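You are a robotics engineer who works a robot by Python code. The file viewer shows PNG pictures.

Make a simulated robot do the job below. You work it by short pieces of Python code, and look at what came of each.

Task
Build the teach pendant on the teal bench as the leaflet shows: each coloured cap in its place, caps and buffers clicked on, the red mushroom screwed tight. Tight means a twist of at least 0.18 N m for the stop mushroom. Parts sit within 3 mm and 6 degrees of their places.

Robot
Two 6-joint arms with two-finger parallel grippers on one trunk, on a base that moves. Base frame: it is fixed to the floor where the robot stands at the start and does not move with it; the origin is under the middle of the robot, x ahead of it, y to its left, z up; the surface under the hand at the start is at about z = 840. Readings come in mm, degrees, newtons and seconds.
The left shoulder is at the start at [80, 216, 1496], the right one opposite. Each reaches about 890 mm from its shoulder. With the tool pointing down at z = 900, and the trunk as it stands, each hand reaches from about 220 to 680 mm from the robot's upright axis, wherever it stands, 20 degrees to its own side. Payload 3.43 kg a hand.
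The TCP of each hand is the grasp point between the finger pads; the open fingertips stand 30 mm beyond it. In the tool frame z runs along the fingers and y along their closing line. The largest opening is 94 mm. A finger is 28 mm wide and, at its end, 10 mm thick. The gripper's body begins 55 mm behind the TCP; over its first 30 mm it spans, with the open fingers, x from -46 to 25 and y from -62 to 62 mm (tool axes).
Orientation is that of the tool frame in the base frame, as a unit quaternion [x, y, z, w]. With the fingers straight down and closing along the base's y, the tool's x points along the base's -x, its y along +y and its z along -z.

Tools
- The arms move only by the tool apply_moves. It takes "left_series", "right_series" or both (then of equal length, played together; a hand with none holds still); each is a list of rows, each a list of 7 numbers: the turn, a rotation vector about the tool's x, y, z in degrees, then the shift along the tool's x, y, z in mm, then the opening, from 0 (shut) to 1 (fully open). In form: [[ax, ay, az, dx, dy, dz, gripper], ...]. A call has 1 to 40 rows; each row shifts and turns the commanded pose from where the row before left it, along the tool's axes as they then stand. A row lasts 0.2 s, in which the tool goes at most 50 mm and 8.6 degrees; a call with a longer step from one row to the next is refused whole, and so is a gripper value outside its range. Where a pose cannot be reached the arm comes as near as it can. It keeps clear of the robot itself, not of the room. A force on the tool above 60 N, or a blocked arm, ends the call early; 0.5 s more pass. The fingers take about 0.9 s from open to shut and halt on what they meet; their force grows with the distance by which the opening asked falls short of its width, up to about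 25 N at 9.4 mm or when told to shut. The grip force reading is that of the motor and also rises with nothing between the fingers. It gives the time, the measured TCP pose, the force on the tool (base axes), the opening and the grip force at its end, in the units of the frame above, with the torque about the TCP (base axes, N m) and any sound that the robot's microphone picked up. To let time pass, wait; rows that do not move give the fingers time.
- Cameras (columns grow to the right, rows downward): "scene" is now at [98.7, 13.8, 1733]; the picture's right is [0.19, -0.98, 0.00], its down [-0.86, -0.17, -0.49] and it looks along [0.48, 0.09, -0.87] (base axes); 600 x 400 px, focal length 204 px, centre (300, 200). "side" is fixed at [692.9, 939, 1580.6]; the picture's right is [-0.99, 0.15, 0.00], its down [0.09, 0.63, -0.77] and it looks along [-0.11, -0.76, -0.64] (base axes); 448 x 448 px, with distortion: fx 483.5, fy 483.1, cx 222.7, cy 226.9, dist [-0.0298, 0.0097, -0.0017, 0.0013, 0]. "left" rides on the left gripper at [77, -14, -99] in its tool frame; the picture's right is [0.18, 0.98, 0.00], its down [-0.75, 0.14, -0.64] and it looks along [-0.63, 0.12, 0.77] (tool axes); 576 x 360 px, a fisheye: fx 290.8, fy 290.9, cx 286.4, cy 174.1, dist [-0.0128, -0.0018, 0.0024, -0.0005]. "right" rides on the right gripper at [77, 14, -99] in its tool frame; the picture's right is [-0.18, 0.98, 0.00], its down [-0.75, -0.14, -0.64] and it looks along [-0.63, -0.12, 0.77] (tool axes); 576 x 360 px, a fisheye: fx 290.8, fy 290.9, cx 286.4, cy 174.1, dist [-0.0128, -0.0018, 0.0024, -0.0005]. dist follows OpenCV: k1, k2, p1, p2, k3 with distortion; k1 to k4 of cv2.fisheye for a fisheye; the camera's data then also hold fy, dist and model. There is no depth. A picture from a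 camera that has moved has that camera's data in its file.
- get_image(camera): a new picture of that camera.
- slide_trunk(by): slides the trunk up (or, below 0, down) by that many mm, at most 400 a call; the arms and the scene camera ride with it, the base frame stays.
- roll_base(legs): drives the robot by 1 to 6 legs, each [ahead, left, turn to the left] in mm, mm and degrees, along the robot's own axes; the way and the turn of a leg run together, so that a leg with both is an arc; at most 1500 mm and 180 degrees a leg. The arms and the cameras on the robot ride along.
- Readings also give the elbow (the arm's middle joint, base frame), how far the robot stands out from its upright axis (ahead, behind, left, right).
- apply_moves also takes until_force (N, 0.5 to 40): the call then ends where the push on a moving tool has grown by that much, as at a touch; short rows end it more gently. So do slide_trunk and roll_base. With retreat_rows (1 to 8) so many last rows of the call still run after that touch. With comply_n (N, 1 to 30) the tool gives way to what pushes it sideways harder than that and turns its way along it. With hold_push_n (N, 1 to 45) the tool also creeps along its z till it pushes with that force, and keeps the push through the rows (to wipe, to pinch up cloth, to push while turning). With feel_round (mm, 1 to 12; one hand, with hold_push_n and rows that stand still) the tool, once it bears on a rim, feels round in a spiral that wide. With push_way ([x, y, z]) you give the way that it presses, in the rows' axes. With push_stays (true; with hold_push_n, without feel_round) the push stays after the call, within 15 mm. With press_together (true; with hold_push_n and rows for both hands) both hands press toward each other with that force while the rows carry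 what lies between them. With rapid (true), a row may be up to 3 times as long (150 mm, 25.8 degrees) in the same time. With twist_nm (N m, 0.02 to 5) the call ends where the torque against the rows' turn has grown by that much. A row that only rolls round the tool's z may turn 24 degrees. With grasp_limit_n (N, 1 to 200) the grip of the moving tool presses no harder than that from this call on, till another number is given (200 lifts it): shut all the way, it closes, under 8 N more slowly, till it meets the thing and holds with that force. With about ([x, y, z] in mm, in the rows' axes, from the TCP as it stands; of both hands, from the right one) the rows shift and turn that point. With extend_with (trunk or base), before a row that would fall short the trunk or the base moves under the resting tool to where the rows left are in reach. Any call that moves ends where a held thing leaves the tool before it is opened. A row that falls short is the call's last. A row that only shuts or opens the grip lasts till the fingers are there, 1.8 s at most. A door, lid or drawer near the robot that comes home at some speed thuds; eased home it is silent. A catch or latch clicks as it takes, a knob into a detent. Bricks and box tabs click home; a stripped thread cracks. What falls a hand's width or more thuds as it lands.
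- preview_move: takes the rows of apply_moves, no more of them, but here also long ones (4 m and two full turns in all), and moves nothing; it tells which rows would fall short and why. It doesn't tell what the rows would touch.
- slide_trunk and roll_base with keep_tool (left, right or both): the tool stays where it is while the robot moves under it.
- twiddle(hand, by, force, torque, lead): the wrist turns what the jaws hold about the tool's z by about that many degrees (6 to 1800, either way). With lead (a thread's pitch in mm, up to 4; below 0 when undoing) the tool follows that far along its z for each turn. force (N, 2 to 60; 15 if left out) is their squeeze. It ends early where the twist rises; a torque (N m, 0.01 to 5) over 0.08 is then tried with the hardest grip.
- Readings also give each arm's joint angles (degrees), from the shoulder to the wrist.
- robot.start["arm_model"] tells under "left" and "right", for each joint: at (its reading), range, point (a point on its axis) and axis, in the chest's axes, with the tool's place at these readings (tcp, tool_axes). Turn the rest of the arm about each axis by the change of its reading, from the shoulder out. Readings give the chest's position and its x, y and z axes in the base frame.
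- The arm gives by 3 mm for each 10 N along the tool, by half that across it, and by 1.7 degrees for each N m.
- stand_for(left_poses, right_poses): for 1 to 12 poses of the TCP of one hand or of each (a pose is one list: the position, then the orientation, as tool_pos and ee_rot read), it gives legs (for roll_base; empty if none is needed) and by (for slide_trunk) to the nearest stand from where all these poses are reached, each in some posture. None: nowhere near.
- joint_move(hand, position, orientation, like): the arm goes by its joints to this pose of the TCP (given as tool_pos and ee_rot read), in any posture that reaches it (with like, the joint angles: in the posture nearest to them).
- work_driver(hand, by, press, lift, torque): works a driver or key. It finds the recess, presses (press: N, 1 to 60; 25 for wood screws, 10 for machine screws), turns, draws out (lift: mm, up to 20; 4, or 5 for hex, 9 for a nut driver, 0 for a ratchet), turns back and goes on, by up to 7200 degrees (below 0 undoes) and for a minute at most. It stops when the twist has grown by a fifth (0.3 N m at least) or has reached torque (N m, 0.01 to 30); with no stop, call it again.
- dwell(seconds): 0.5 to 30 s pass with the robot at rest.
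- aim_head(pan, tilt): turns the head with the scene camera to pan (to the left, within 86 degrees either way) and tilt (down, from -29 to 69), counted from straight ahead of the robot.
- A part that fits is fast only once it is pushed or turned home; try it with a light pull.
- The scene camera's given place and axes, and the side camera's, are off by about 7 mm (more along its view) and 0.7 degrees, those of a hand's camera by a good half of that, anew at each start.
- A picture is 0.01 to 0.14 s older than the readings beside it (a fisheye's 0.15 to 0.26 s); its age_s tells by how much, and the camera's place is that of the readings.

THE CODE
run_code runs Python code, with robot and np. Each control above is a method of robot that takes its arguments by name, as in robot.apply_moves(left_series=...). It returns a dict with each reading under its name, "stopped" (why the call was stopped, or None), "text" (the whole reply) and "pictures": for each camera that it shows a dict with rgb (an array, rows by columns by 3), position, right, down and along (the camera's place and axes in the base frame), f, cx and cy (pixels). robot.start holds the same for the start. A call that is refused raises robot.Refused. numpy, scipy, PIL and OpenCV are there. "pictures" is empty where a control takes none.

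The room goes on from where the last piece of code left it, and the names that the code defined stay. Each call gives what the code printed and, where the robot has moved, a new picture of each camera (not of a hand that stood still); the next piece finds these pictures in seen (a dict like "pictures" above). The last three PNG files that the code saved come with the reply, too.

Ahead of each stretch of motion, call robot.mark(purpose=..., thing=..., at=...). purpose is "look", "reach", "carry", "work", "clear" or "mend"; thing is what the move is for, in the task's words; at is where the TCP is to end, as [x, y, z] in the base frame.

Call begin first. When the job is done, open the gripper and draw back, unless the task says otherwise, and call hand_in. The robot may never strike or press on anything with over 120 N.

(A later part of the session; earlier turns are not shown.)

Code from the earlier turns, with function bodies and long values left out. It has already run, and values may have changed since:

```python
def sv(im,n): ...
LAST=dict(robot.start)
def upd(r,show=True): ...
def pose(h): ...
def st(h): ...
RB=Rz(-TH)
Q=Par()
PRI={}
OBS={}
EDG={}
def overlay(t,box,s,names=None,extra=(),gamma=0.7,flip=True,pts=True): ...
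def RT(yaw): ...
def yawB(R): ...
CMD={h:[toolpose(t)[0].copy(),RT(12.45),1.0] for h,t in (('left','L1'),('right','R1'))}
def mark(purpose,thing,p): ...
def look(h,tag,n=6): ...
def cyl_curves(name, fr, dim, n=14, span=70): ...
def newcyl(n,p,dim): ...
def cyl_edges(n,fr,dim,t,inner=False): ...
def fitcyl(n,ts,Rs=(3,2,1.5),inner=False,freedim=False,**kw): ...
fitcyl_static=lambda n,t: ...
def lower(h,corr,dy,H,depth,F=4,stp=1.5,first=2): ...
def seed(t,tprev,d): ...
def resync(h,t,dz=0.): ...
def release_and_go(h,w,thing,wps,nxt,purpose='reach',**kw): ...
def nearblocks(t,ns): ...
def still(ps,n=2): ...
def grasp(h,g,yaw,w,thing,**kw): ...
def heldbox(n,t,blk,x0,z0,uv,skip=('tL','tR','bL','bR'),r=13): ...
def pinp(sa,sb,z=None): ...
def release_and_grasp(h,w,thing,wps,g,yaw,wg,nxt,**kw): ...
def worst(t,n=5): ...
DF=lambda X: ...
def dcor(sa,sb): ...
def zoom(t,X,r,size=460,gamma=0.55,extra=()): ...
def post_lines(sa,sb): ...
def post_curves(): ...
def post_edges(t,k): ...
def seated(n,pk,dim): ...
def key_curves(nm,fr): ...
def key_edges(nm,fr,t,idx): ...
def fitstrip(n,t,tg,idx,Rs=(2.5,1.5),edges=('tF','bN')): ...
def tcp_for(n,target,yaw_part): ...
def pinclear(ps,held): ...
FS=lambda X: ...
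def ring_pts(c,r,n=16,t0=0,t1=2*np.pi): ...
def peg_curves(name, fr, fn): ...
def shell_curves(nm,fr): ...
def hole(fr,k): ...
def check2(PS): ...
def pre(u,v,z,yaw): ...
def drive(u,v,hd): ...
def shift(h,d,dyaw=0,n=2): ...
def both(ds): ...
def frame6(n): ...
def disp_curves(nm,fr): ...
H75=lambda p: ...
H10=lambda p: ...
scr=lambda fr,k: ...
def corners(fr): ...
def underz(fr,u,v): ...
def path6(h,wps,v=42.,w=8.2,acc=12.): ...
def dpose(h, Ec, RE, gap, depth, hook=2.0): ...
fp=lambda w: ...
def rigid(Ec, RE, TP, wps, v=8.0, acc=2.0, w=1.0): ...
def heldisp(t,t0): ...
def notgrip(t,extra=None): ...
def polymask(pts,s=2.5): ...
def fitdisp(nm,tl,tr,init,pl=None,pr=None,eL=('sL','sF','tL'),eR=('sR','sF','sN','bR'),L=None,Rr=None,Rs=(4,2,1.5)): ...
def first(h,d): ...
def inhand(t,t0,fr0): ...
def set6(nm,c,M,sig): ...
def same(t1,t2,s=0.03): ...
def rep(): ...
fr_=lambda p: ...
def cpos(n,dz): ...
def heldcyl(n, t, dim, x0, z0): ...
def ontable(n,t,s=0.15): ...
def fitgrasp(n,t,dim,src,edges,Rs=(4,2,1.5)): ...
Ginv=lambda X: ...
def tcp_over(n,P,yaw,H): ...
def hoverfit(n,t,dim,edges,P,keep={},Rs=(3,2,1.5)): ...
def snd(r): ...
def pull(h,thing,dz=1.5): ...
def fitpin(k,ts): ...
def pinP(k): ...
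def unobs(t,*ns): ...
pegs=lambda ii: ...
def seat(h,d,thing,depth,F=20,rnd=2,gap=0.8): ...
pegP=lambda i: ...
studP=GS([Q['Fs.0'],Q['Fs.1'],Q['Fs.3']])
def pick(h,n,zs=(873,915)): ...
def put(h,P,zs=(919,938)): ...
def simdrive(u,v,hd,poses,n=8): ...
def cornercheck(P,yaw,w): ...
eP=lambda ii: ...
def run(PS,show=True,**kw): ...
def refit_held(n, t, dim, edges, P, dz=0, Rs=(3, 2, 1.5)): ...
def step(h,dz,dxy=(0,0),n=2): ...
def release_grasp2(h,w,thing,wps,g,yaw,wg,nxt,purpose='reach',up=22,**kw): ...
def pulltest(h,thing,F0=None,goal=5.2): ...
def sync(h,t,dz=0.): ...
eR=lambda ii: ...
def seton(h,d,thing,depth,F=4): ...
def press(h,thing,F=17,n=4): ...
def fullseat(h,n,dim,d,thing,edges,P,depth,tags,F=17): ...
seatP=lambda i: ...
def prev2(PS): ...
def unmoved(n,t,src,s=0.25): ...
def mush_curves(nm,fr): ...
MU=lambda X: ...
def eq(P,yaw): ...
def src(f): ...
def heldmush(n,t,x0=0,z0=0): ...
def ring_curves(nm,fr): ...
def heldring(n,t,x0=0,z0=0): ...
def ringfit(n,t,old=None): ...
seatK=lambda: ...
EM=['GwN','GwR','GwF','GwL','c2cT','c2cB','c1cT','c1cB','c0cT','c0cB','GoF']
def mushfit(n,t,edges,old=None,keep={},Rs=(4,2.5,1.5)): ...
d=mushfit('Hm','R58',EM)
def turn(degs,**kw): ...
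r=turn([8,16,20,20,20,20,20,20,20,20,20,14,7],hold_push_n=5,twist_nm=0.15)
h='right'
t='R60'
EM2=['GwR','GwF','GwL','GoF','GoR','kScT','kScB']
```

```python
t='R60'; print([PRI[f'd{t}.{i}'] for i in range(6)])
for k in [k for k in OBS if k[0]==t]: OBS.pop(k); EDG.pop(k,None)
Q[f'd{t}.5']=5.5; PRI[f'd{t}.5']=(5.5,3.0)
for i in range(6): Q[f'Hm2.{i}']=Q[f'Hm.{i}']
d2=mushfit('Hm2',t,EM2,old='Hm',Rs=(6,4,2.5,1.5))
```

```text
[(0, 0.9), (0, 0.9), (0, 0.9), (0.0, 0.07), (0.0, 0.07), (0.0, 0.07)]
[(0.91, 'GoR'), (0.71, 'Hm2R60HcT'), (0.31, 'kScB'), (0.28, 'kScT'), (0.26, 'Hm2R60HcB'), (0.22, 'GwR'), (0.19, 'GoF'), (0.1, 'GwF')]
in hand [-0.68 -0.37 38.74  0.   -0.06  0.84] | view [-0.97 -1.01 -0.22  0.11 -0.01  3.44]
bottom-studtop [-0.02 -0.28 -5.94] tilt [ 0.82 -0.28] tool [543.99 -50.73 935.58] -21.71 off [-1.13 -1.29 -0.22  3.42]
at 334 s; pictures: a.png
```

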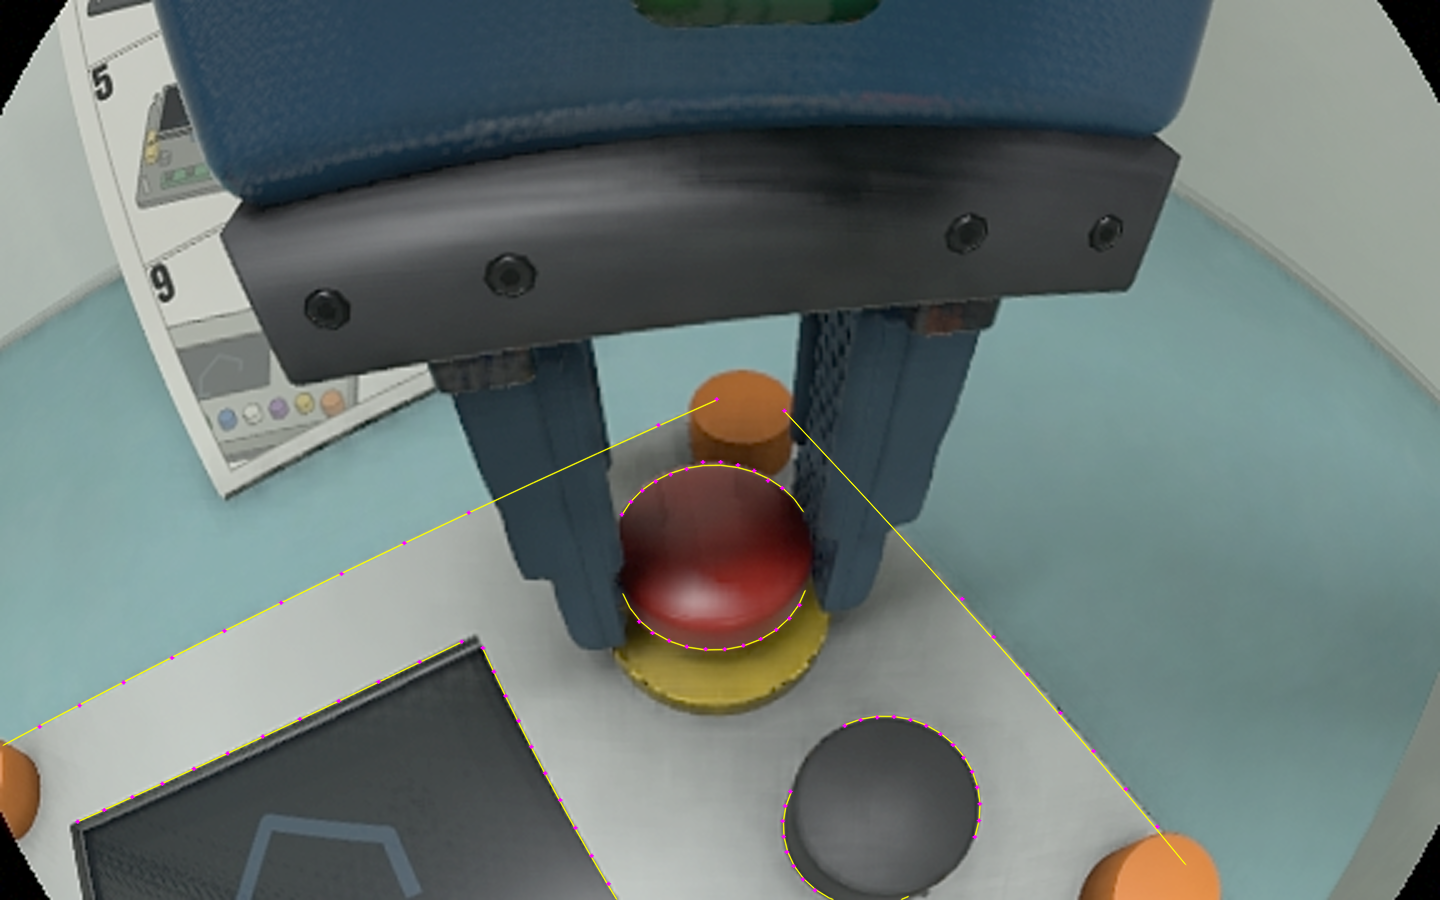

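```python
r=turn([7,14,16,16,16,13,7,0,0],hold_push_n=5,twist_nm=0.2)
look('right','R61'); t='R61'
sv(overlay(t,(0,0,576,360),2.5,names=['GwR','GwF','GwN','GoF','GoR','GoN','kScT','kScB','c5cT','c5cB']),'a.png')
```

```text
stopped: None | t 336.1
right uvz [544.6 -49.1 933.5] yaw -114.29 zax [-0.16  0.05] F [-3.7 -0.6  2.4] T [-0.04 -0.02  0.07] w 38.5 gf 25.0 q [-50.6, 8.6, 0.0, 95.5, 0.1, -104.1, 159.1]
{'left_mean force': [-0.14, 0.07, -0.11], 'right_mean force': [-2.69, -1.46, 5.09], "right joints allow a turn about the tool's z of": [10.0, -330.0]}
at 336 s; pictures: scene, right, side, a.png
```

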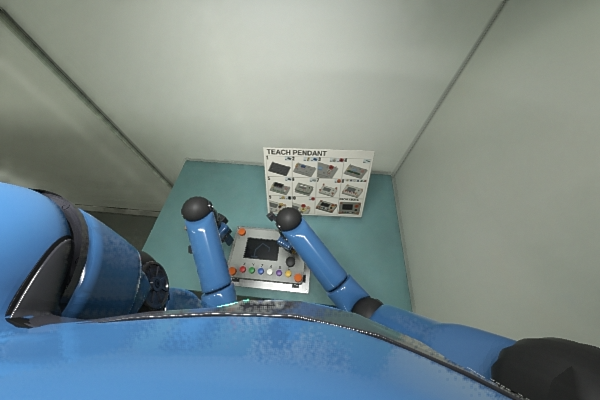

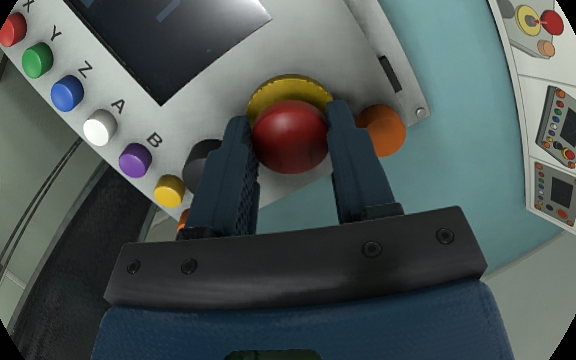

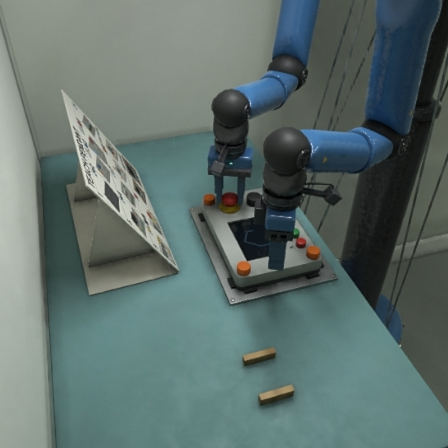

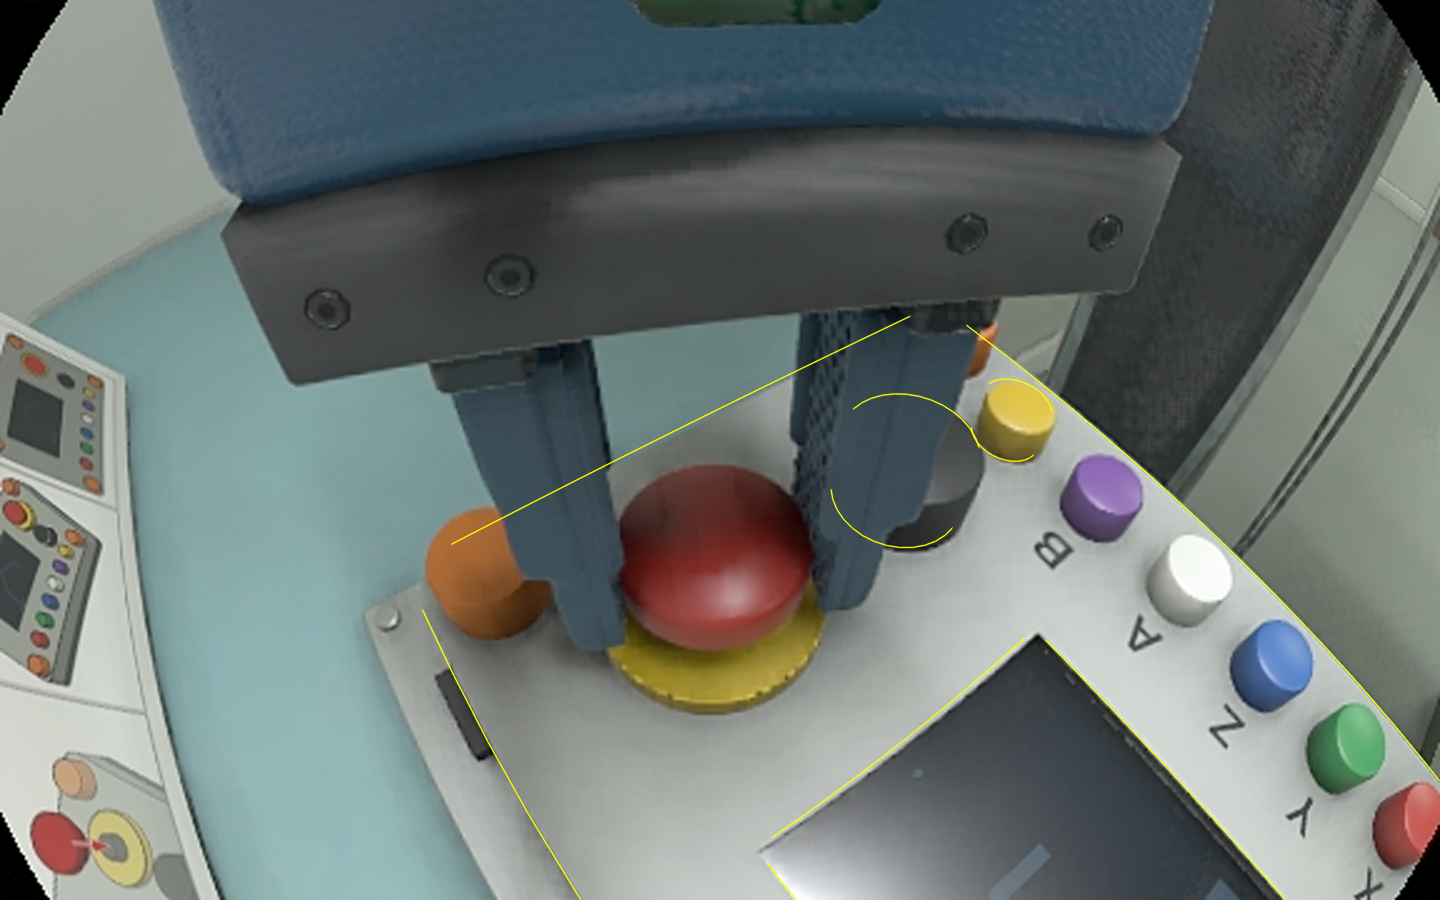

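```python
t='R61'; EM3=['GwR','GwN','GoN','c5cT','c5cB','c4cT','c4cB','c2cT','c2cB','c1cT','c1cB','c3cT']
d3=mushfit('Hm3',t,EM3,old='Hm',Rs=(4,2.5,1.5))
Ts=[]
for i in range(8):
    g=robot.get_image(camera='right'); 
    if 'right_wrist_torque' in g: Ts.append(g['right_wrist_torque'])
print(Ts, g.get('time_s'))
```

```text
[(0.4, 'Hm3R61HcB'), (0.39, 'c5cB'), (0.37, 'GwN'), (0.34, 'c5cT'), (0.27, 'c1cT'), (0.23, 'c4cT'), (0.23, 'c2cT'), (0.23, 'GwR')]
in hand [-0.67 -0.32 38.63 -0.   -0.21  0.65] | view [ 0.33 -0.99  0.26  0.07 -0.05  0.09]
bottom-studtop [ 0.15  0.19 -6.77] tilt [ 0.05 -0.79] tool [545.29 -50.45 934.64] -114.22 off [ 0.71 -1.39  1.14  0.07]
[] None
at 336 s; pictures: a.png
```

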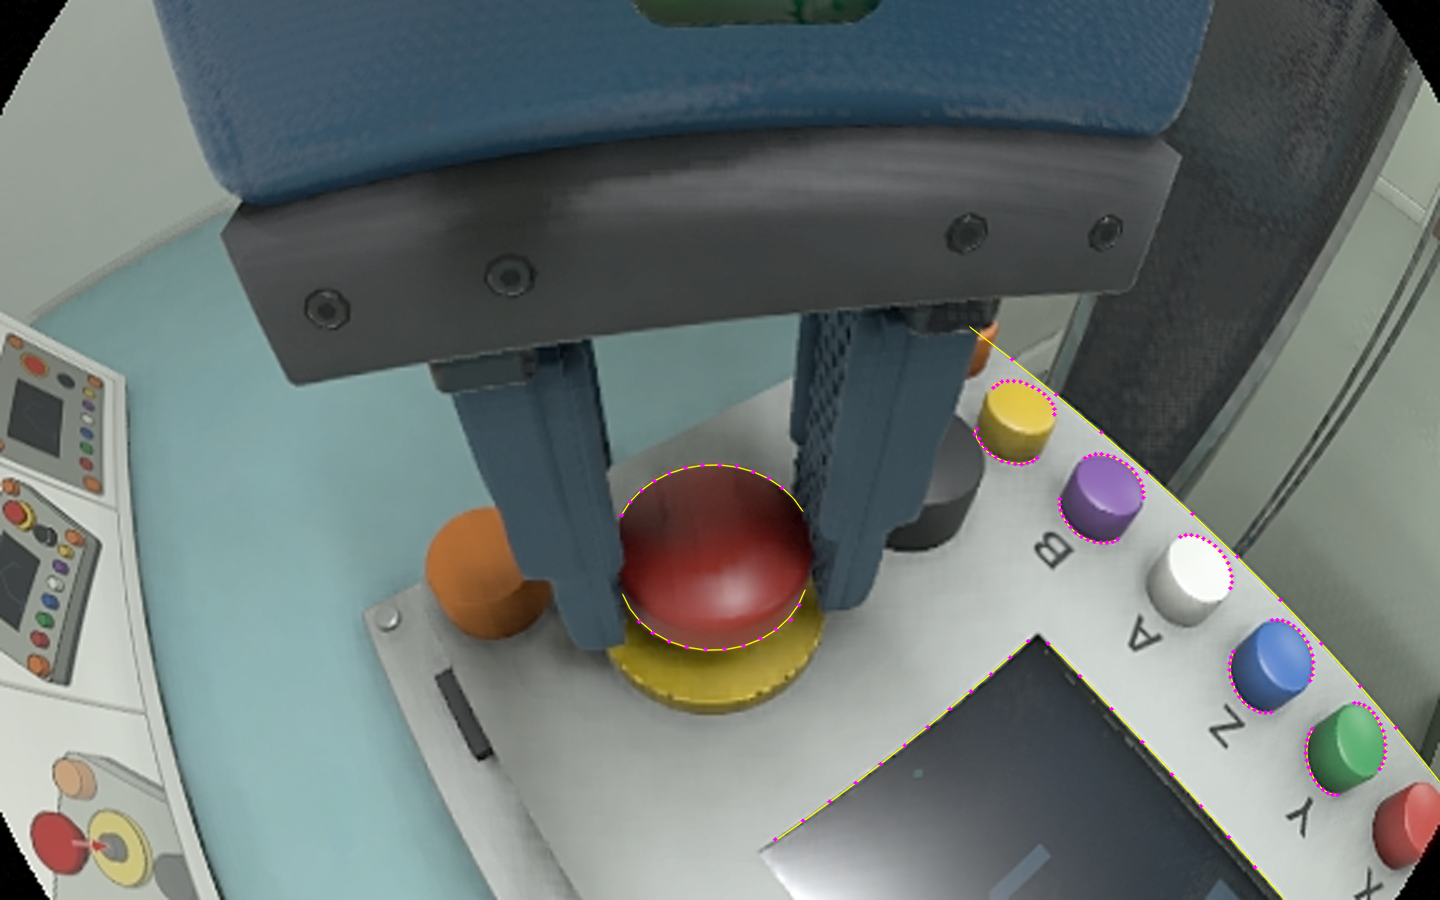

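```python
h='right'; R=CMD[h][1]; s=R.T@np.array([-1.0,-0.7,1.7]); go=47/94
rows=[[0,0,0,0,0,0,go],[0,0,-8.0,*map(float,s),go]]+[[0,0,-float(a),0,0,0,go] for a in (20,24,24,24,24,24,20,12)]+[[0,0,0,0,0,0,0.0]]*2
print(robot.preview_move(right_series=rows)['text'][:200])
mark('work','red mushroom',[studP[0],studP[1],934.])
r=upd(robot.apply_moves(right_series=rows),True); p,R=pose(h); CMD[h]=[RB@p,RT(yawB(RB@R)),0.0]; st(h); print({k:v for k,v in r.items() if k not in robot.start and not k.startswith('stopped')})
look('right','R62'); t='R62'
sv(overlay(t,(0,0,576,360),2.5,names=['GwR','GwF','GwN','GwL','GoF','GoR','GoN','kScT','kScB','c5cT','c5cB']),'b.png')
```

```text
every row is in reach
stopped: None | t 340.3
right uvz [544.9 -50.9 934.3] yaw 66.12 zax [-0.11  0.2 ] F [-0.5  0.5  0.6] T [-0.02 -0.01  0.02] w 38.5 gf 24.9 q [-50.5, 8.4, 0.0, 95.8, 0.3, -104.1, -21.4]
{'left_mean force': [0.02, -0.31, -0.34], 'right_mean force': [-1.02, 0.09, 0.63], "right joints allow a turn about the tool's z of": [190.0, -150.0]}
at 340 s; pictures: scene, right, side, b.png
```

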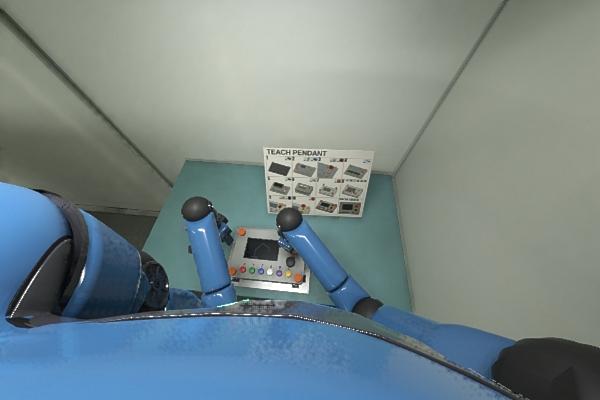

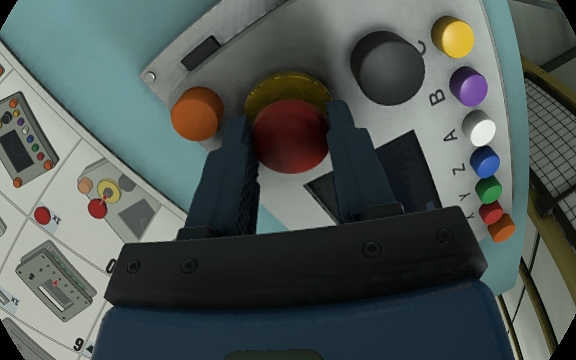

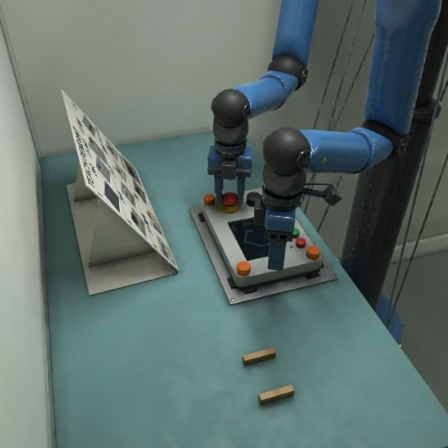

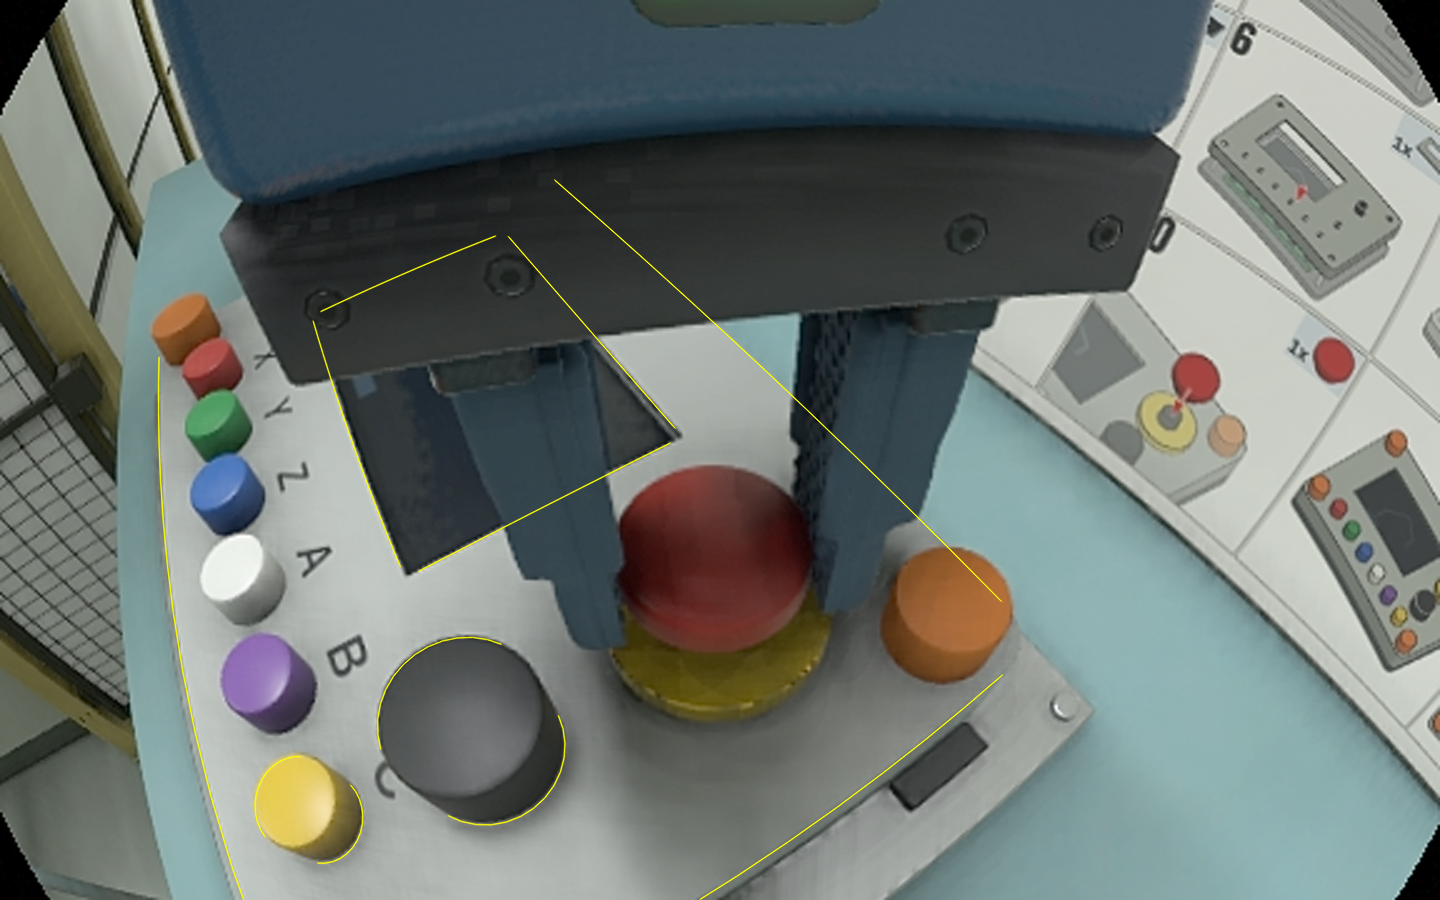

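```python
t='R62'; EM4=['GwR','GwN','GwF','kScT','kScB','c5cT','c5cB','c4cT','c4cB','c2cT','c2cB','c1cT','c1cB']
d4=mushfit('Hm4',t,EM4,old='Hm',Rs=(3,2,1.5))
Q['Hm.0'],Q['Hm.1']=Q['Hm4.0'],Q['Hm4.1']
assert np.hypot(*d4[:2])<1.2
mark('work','red mushroom',[studP[0],studP[1],933.5])
r=turn([4]+[8]*21+[4],hold_push_n=3,twist_nm=0.2); print(r['text'][:200])
```

```text
[(0.45, 'c1cB'), (0.28, 'c5cT'), (0.26, 'c2cB'), (0.25, 'c2cT'), (0.24, 'Hm4R62HcB'), (0.24, 'GwR'), (0.22, 'c4cT'), (0.2, 'kScT')]
in hand [-0.36 -0.23 38.43  0.   -0.18 -0.2 ] | view [-0.18 -0.33  0.04  0.04 -0.01  0.11]
bottom-studtop [ 0.23  0.14 -6.57] tilt [-0.13 -0.4 ] tool [544.44 -51.32 934.63] 66.22 off [-0.43 -0.39  0.33  0.1 ]
stopped: None | t 345.3
right uvz [543.7 -50.6 933.9] yaw -110.05 zax [0.26 0.02] F [-2.4 -0.4  3.4] T [0.03 0.01 0.06] w 38.5 gf 25.2 q [-50.7, 8.4, 0.0, 95.6, -0.1, -103.8, 154.8]
{"right joints allow a turn about the tool's z of": [10.0, -320.0]}
time_s: 345.3
left_tool_pos: [495.0, 284.4, 974.8]
left_ee_rot: [0.138, 0.99, 0.003, 0.0]
left_contact_force: [0.4, -0.3, 0.2]
left_wrist_torque: [0.02, 0.01, 0.03]
left_grip_width: 45.8
left_grip_for
at 345 s; pictures: scene, right, side, a.png
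```

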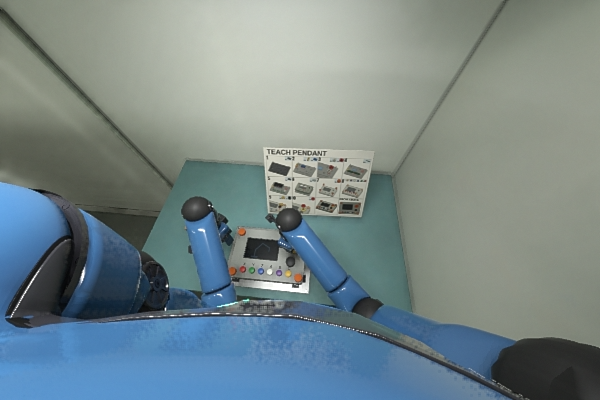

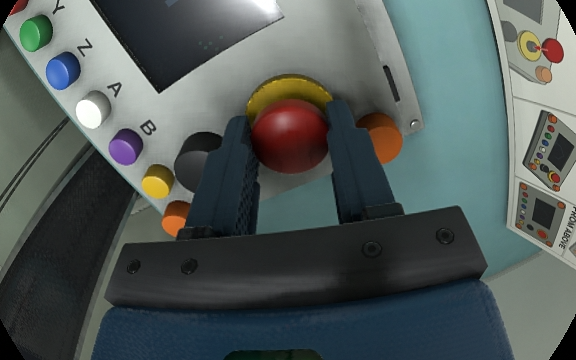

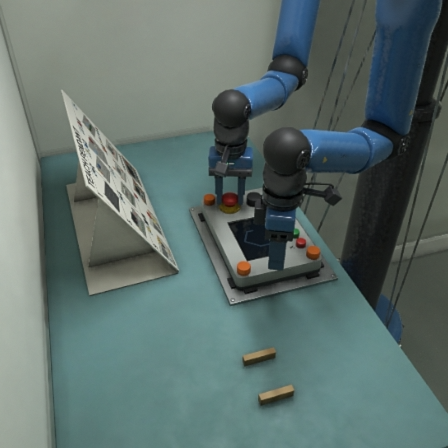

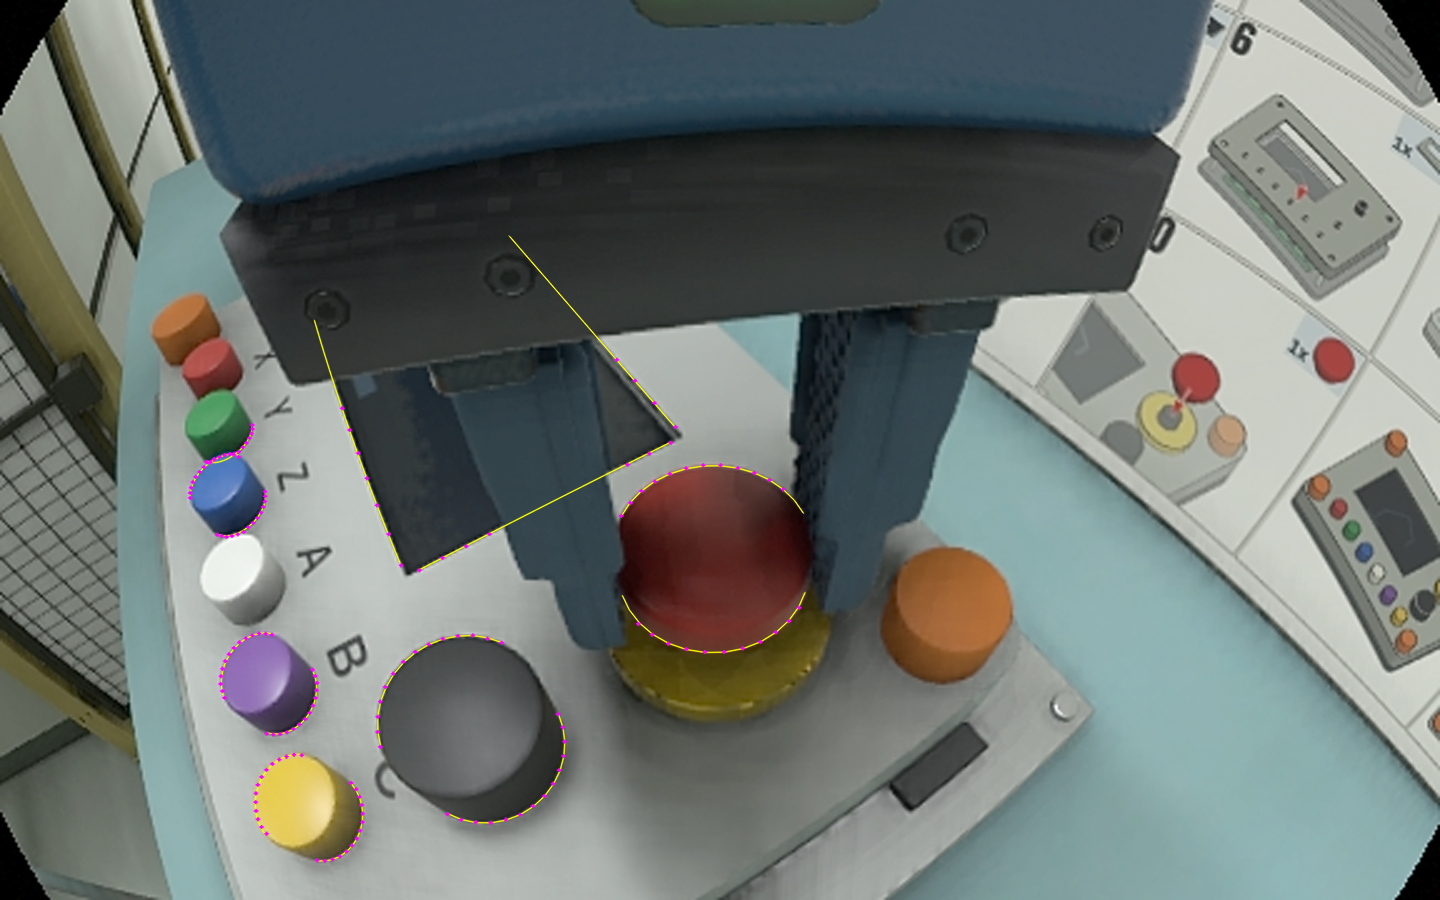

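```python
look('right','R63'); t='R63'; Q[f'd{t}.5']=2; PRI[f'd{t}.5']=(2,3.0)
d5=mushfit('Hm5',t,EM3,old='Hm4',Rs=(6,4,2.5,1.5))
look('left','L61'); sv(overlay('L61',(10,130,110,230),9,names=[]),'c.png')
```

```text
[(0.38, 'c5cT'), (0.29, 'GwR'), (0.28, 'c3cT'), (0.28, 'GwN'), (0.27, 'c1cB'), (0.25, 'c4cT'), (0.25, 'c2cT'), (0.24, 'Hm5R63HcB')]
in hand [-0.36 -0.3  38.62  0.   -0.53  0.01] | view [ 0.74  0.06  0.    0.05 -0.03  2.26]
bottom-studtop [ 0.26  0.13 -7.28] tilt [ 0.27 -0.21] tool [544.99 -50.69 934.11] -107.77 off [ 1.29 -0.06  0.21  2.28]
at 345 s; pictures: a.png, c.png
```

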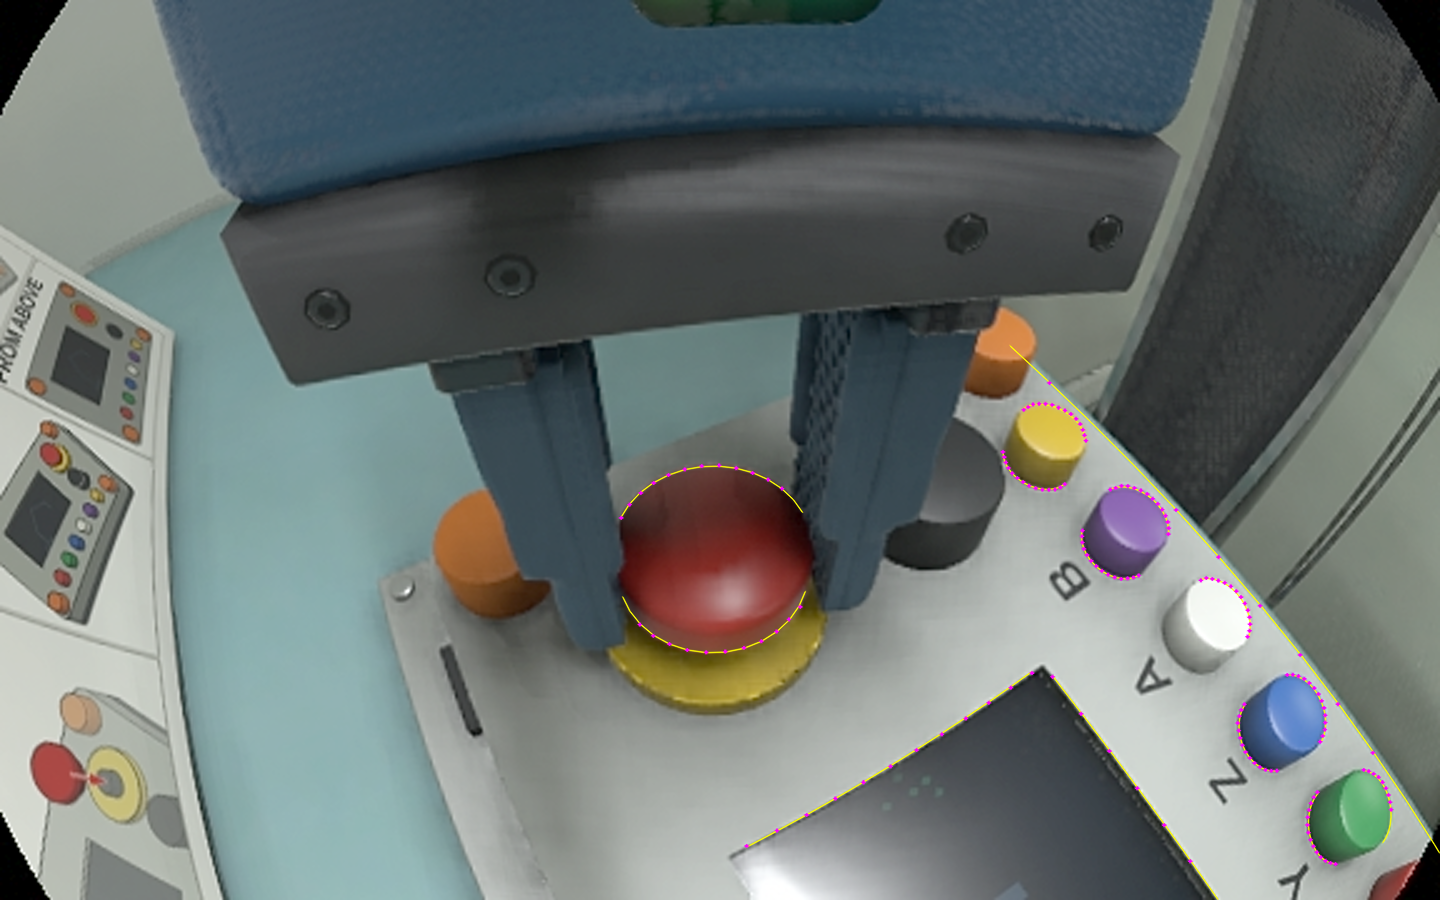

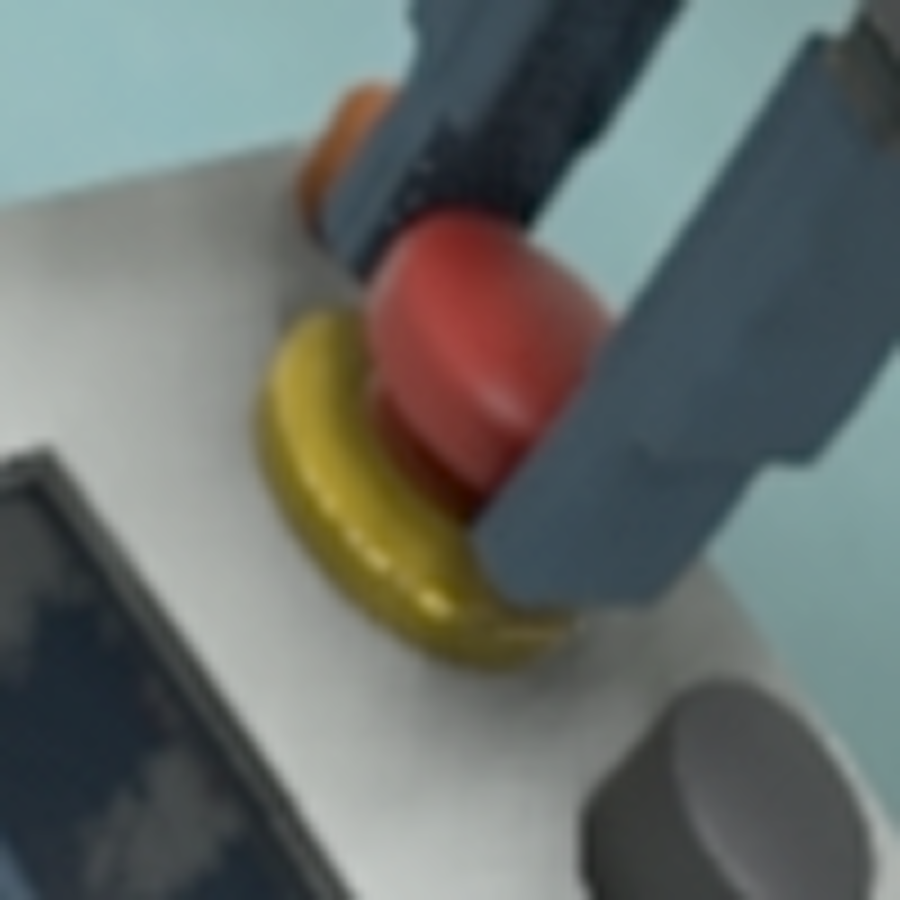

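```python
def regrip(back,shift_):
    h='right'; R=CMD[h][1]; s=R.T@np.array(shift_,float); go=47/94; n=int(np.ceil((back-40)/24)); mid=[(back-40)/n]*n
    rows=[[0,0,0,0,0,0,go],[0,0,-8.0,*map(float,s),go]]+[[0,0,-float(a),0,0,0,go] for a in [20]+mid+[12]]+[[0,0,0,0,0,0,0.0]]*2
    tx=robot.preview_move(right_series=rows)['text']; assert 'short' not in tx,tx
    r=upd(robot.apply_moves(right_series=rows),True); p,R=pose(h); CMD[h]=[RB@p,RT(yawB(RB@R)),0.0]; st(h); print({k:v for k,v in r.items() if k not in robot.start and not k.startswith('stopped')}); return r
mark('work','red mushroom',[studP[0],studP[1],933.])
r=regrip(310,[-0.6,-0.3,1.0])
look('right','R64'); t='R64'; d6=mushfit('Hm6',t,EM,old='Hm4',Rs=(4,2.5,1.5))
```

```text
stopped: None | t 350.5
right uvz [544.  -51.  933.6] yaw -159.84 zax [-0.14  0.22] F [-0.4 -1.1  0.4] T [0.   0.01 0.01] w 38.4 gf 24.9 q [-50.4, 8.3, 0.0, 95.7, 0.3, -103.8, -155.4]
{'left_mean force': [-0.34, -0.01, 0.03], 'right_mean force': [0.16, -0.16, 0.5], "right joints allow a turn about the tool's z of": [320.0, -10.0]}
[(0.48, 'GwL'), (0.41, 'c1cT'), (0.4, 'c0cT'), (0.34, 'Hm6R64HcT'), (0.33, 'c2cT'), (0.23, 'GwR'), (0.23, 'GwN'), (0.18, 'c2cB')]
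in hand [-0.39 -0.32 37.79  0.   -0.25 -0.3 ] | view [ 0.84 -0.07 -0.23  0.07 -0.13  0.04]
bottom-studtop [ 0.22  0.22 -6.63] tilt [ 0.42 -0.46] tool [545.21 -51.19 933.94] -159.81 off [ 1.17 -0.2   0.34  0.03]
at 351 s; pictures: scene, right, side, a.png
```

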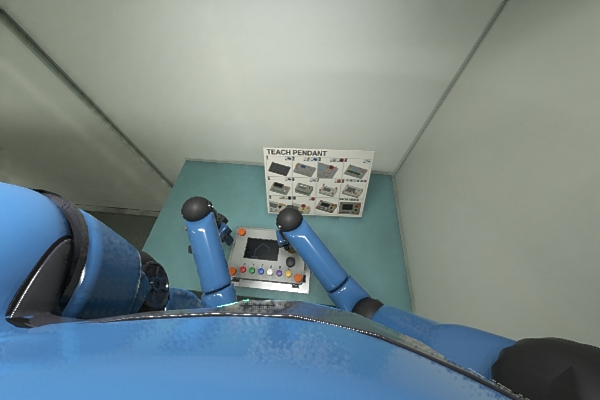

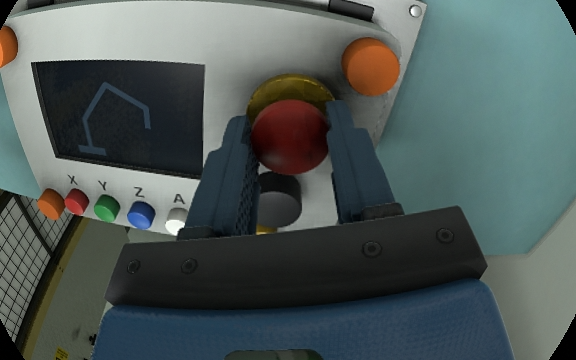

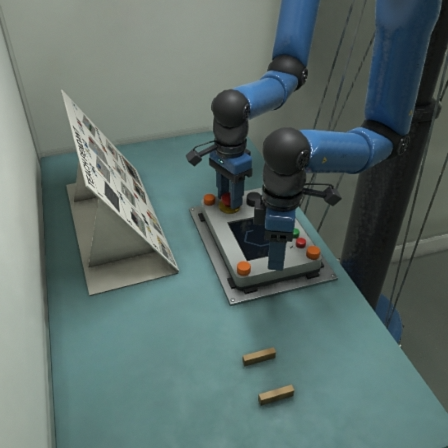

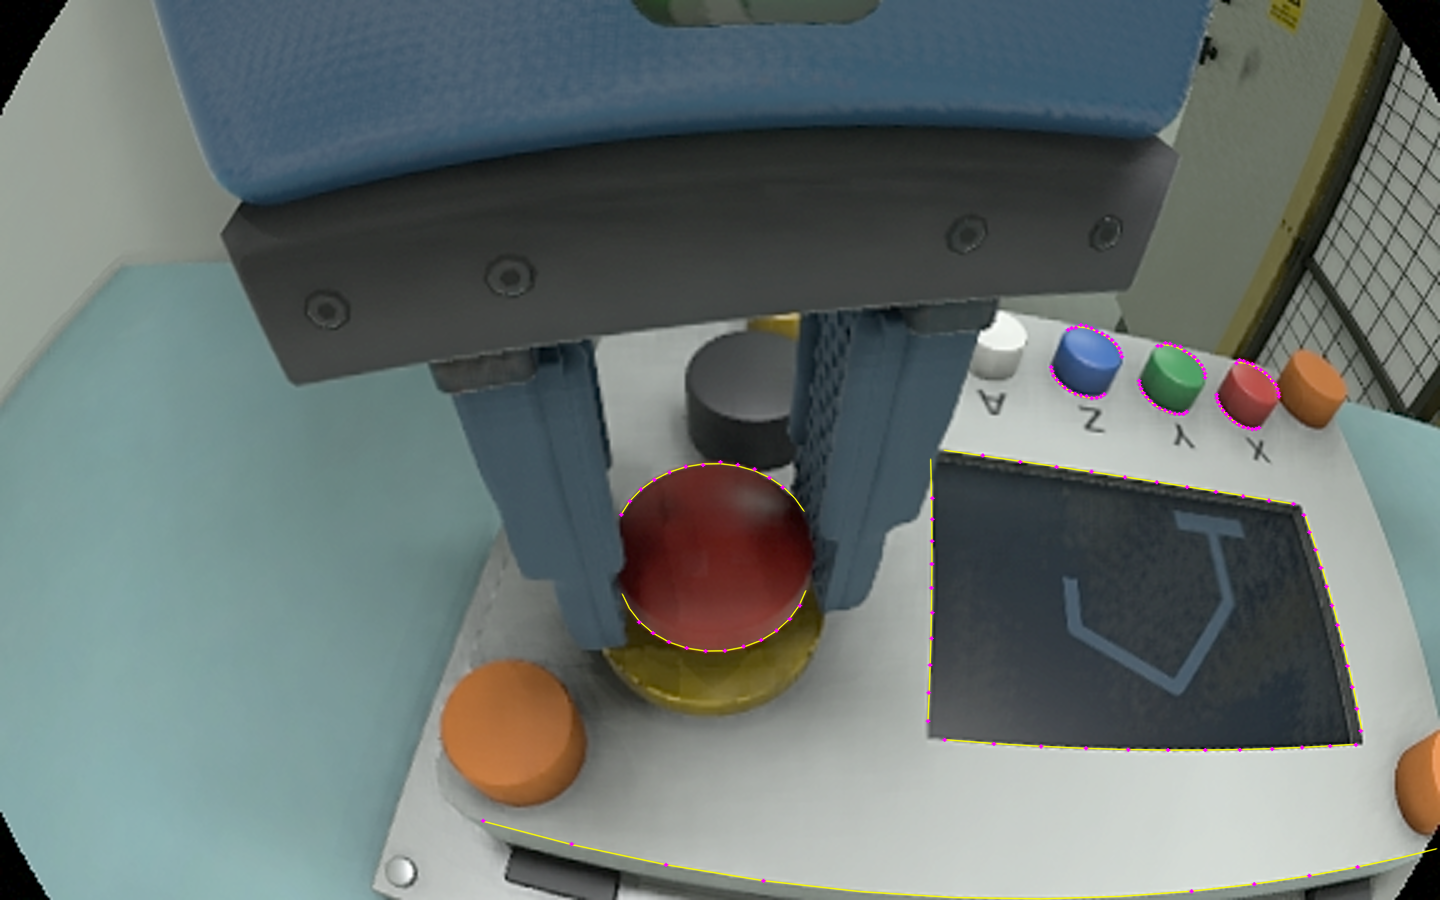

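```python
Q['Hm.0'],Q['Hm.1']=Q['Hm6.0'],Q['Hm6.1']
mark('work','red mushroom',[studP[0],studP[1],932.5])
r=turn([5]+[10]*30+[5,0,0],hold_push_n=3,twist_nm=0.2)
```

```text
stopped: None | t 357.5
right uvz [544.1 -51.  931.6] yaw -110.05 zax [0.1  0.06] F [-0.4  0.2  3.5] T [ 0.01 -0.02  0.03] w 38.4 gf 24.4 q [-50.7, 8.3, 0.0, 95.4, 0.1, -103.6, 155.1]
{'left_mean force': [-0.24, 0.35, -0.17], 'right_mean force': [-0.93, -0.2, 3.26], "right joints allow a turn about the tool's z of": [10.0, -320.0]}
at 358 s; pictures: scene, right, side
```

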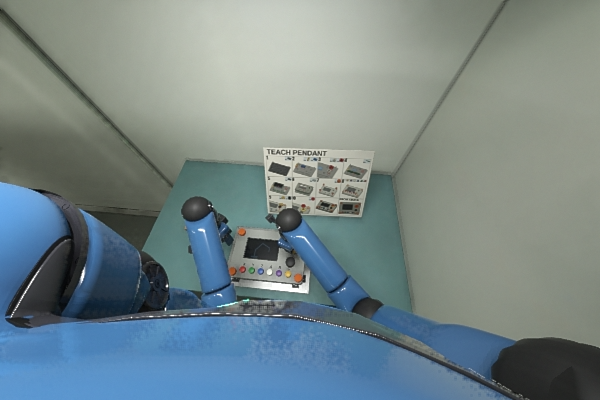

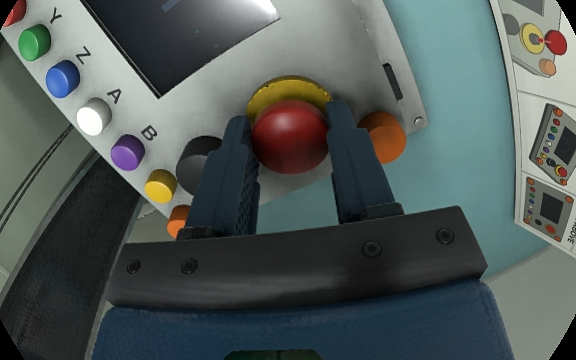

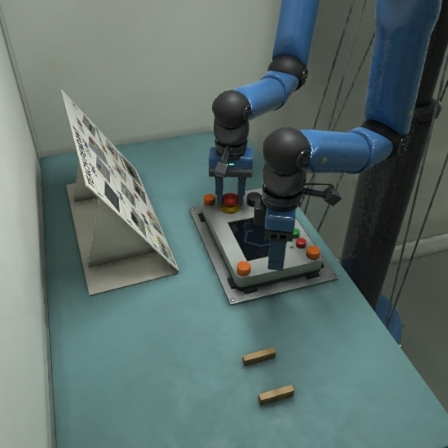

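```python
look('right','R65'); t='R65'
d7=mushfit('Hm7',t,EM3,old='Hm6',Rs=(4,2.5,1.5))
look('left','L62'); a=overlay('L61',(30,145,90,210),12,names=[],gamma=0.55); b=overlay('L62',(30,145,90,210),12,names=[],gamma=0.55); sv(np.hstack([a,b]),'c.png')
```

```text
[(0.37, 'c5cT'), (0.34, 'c5cB'), (0.33, 'GwR'), (0.27, 'c4cT'), (0.27, 'c3cT'), (0.27, 'GwN'), (0.25, 'c2cT'), (0.23, 'c1cT')]
in hand [-0.43 -0.34 38.21  0.   -0.42  0.28] | view [ 0.48 -0.01  0.19  0.09 -0.04  0.17]
bottom-studtop [-0.02  0.07 -8.56] tilt [ 0.21 -0.57] tool [544.88 -50.78 932.42] -109.89 off [0.73 0.23 0.82 0.16]
at 358 s; pictures: a.png, c.png
```

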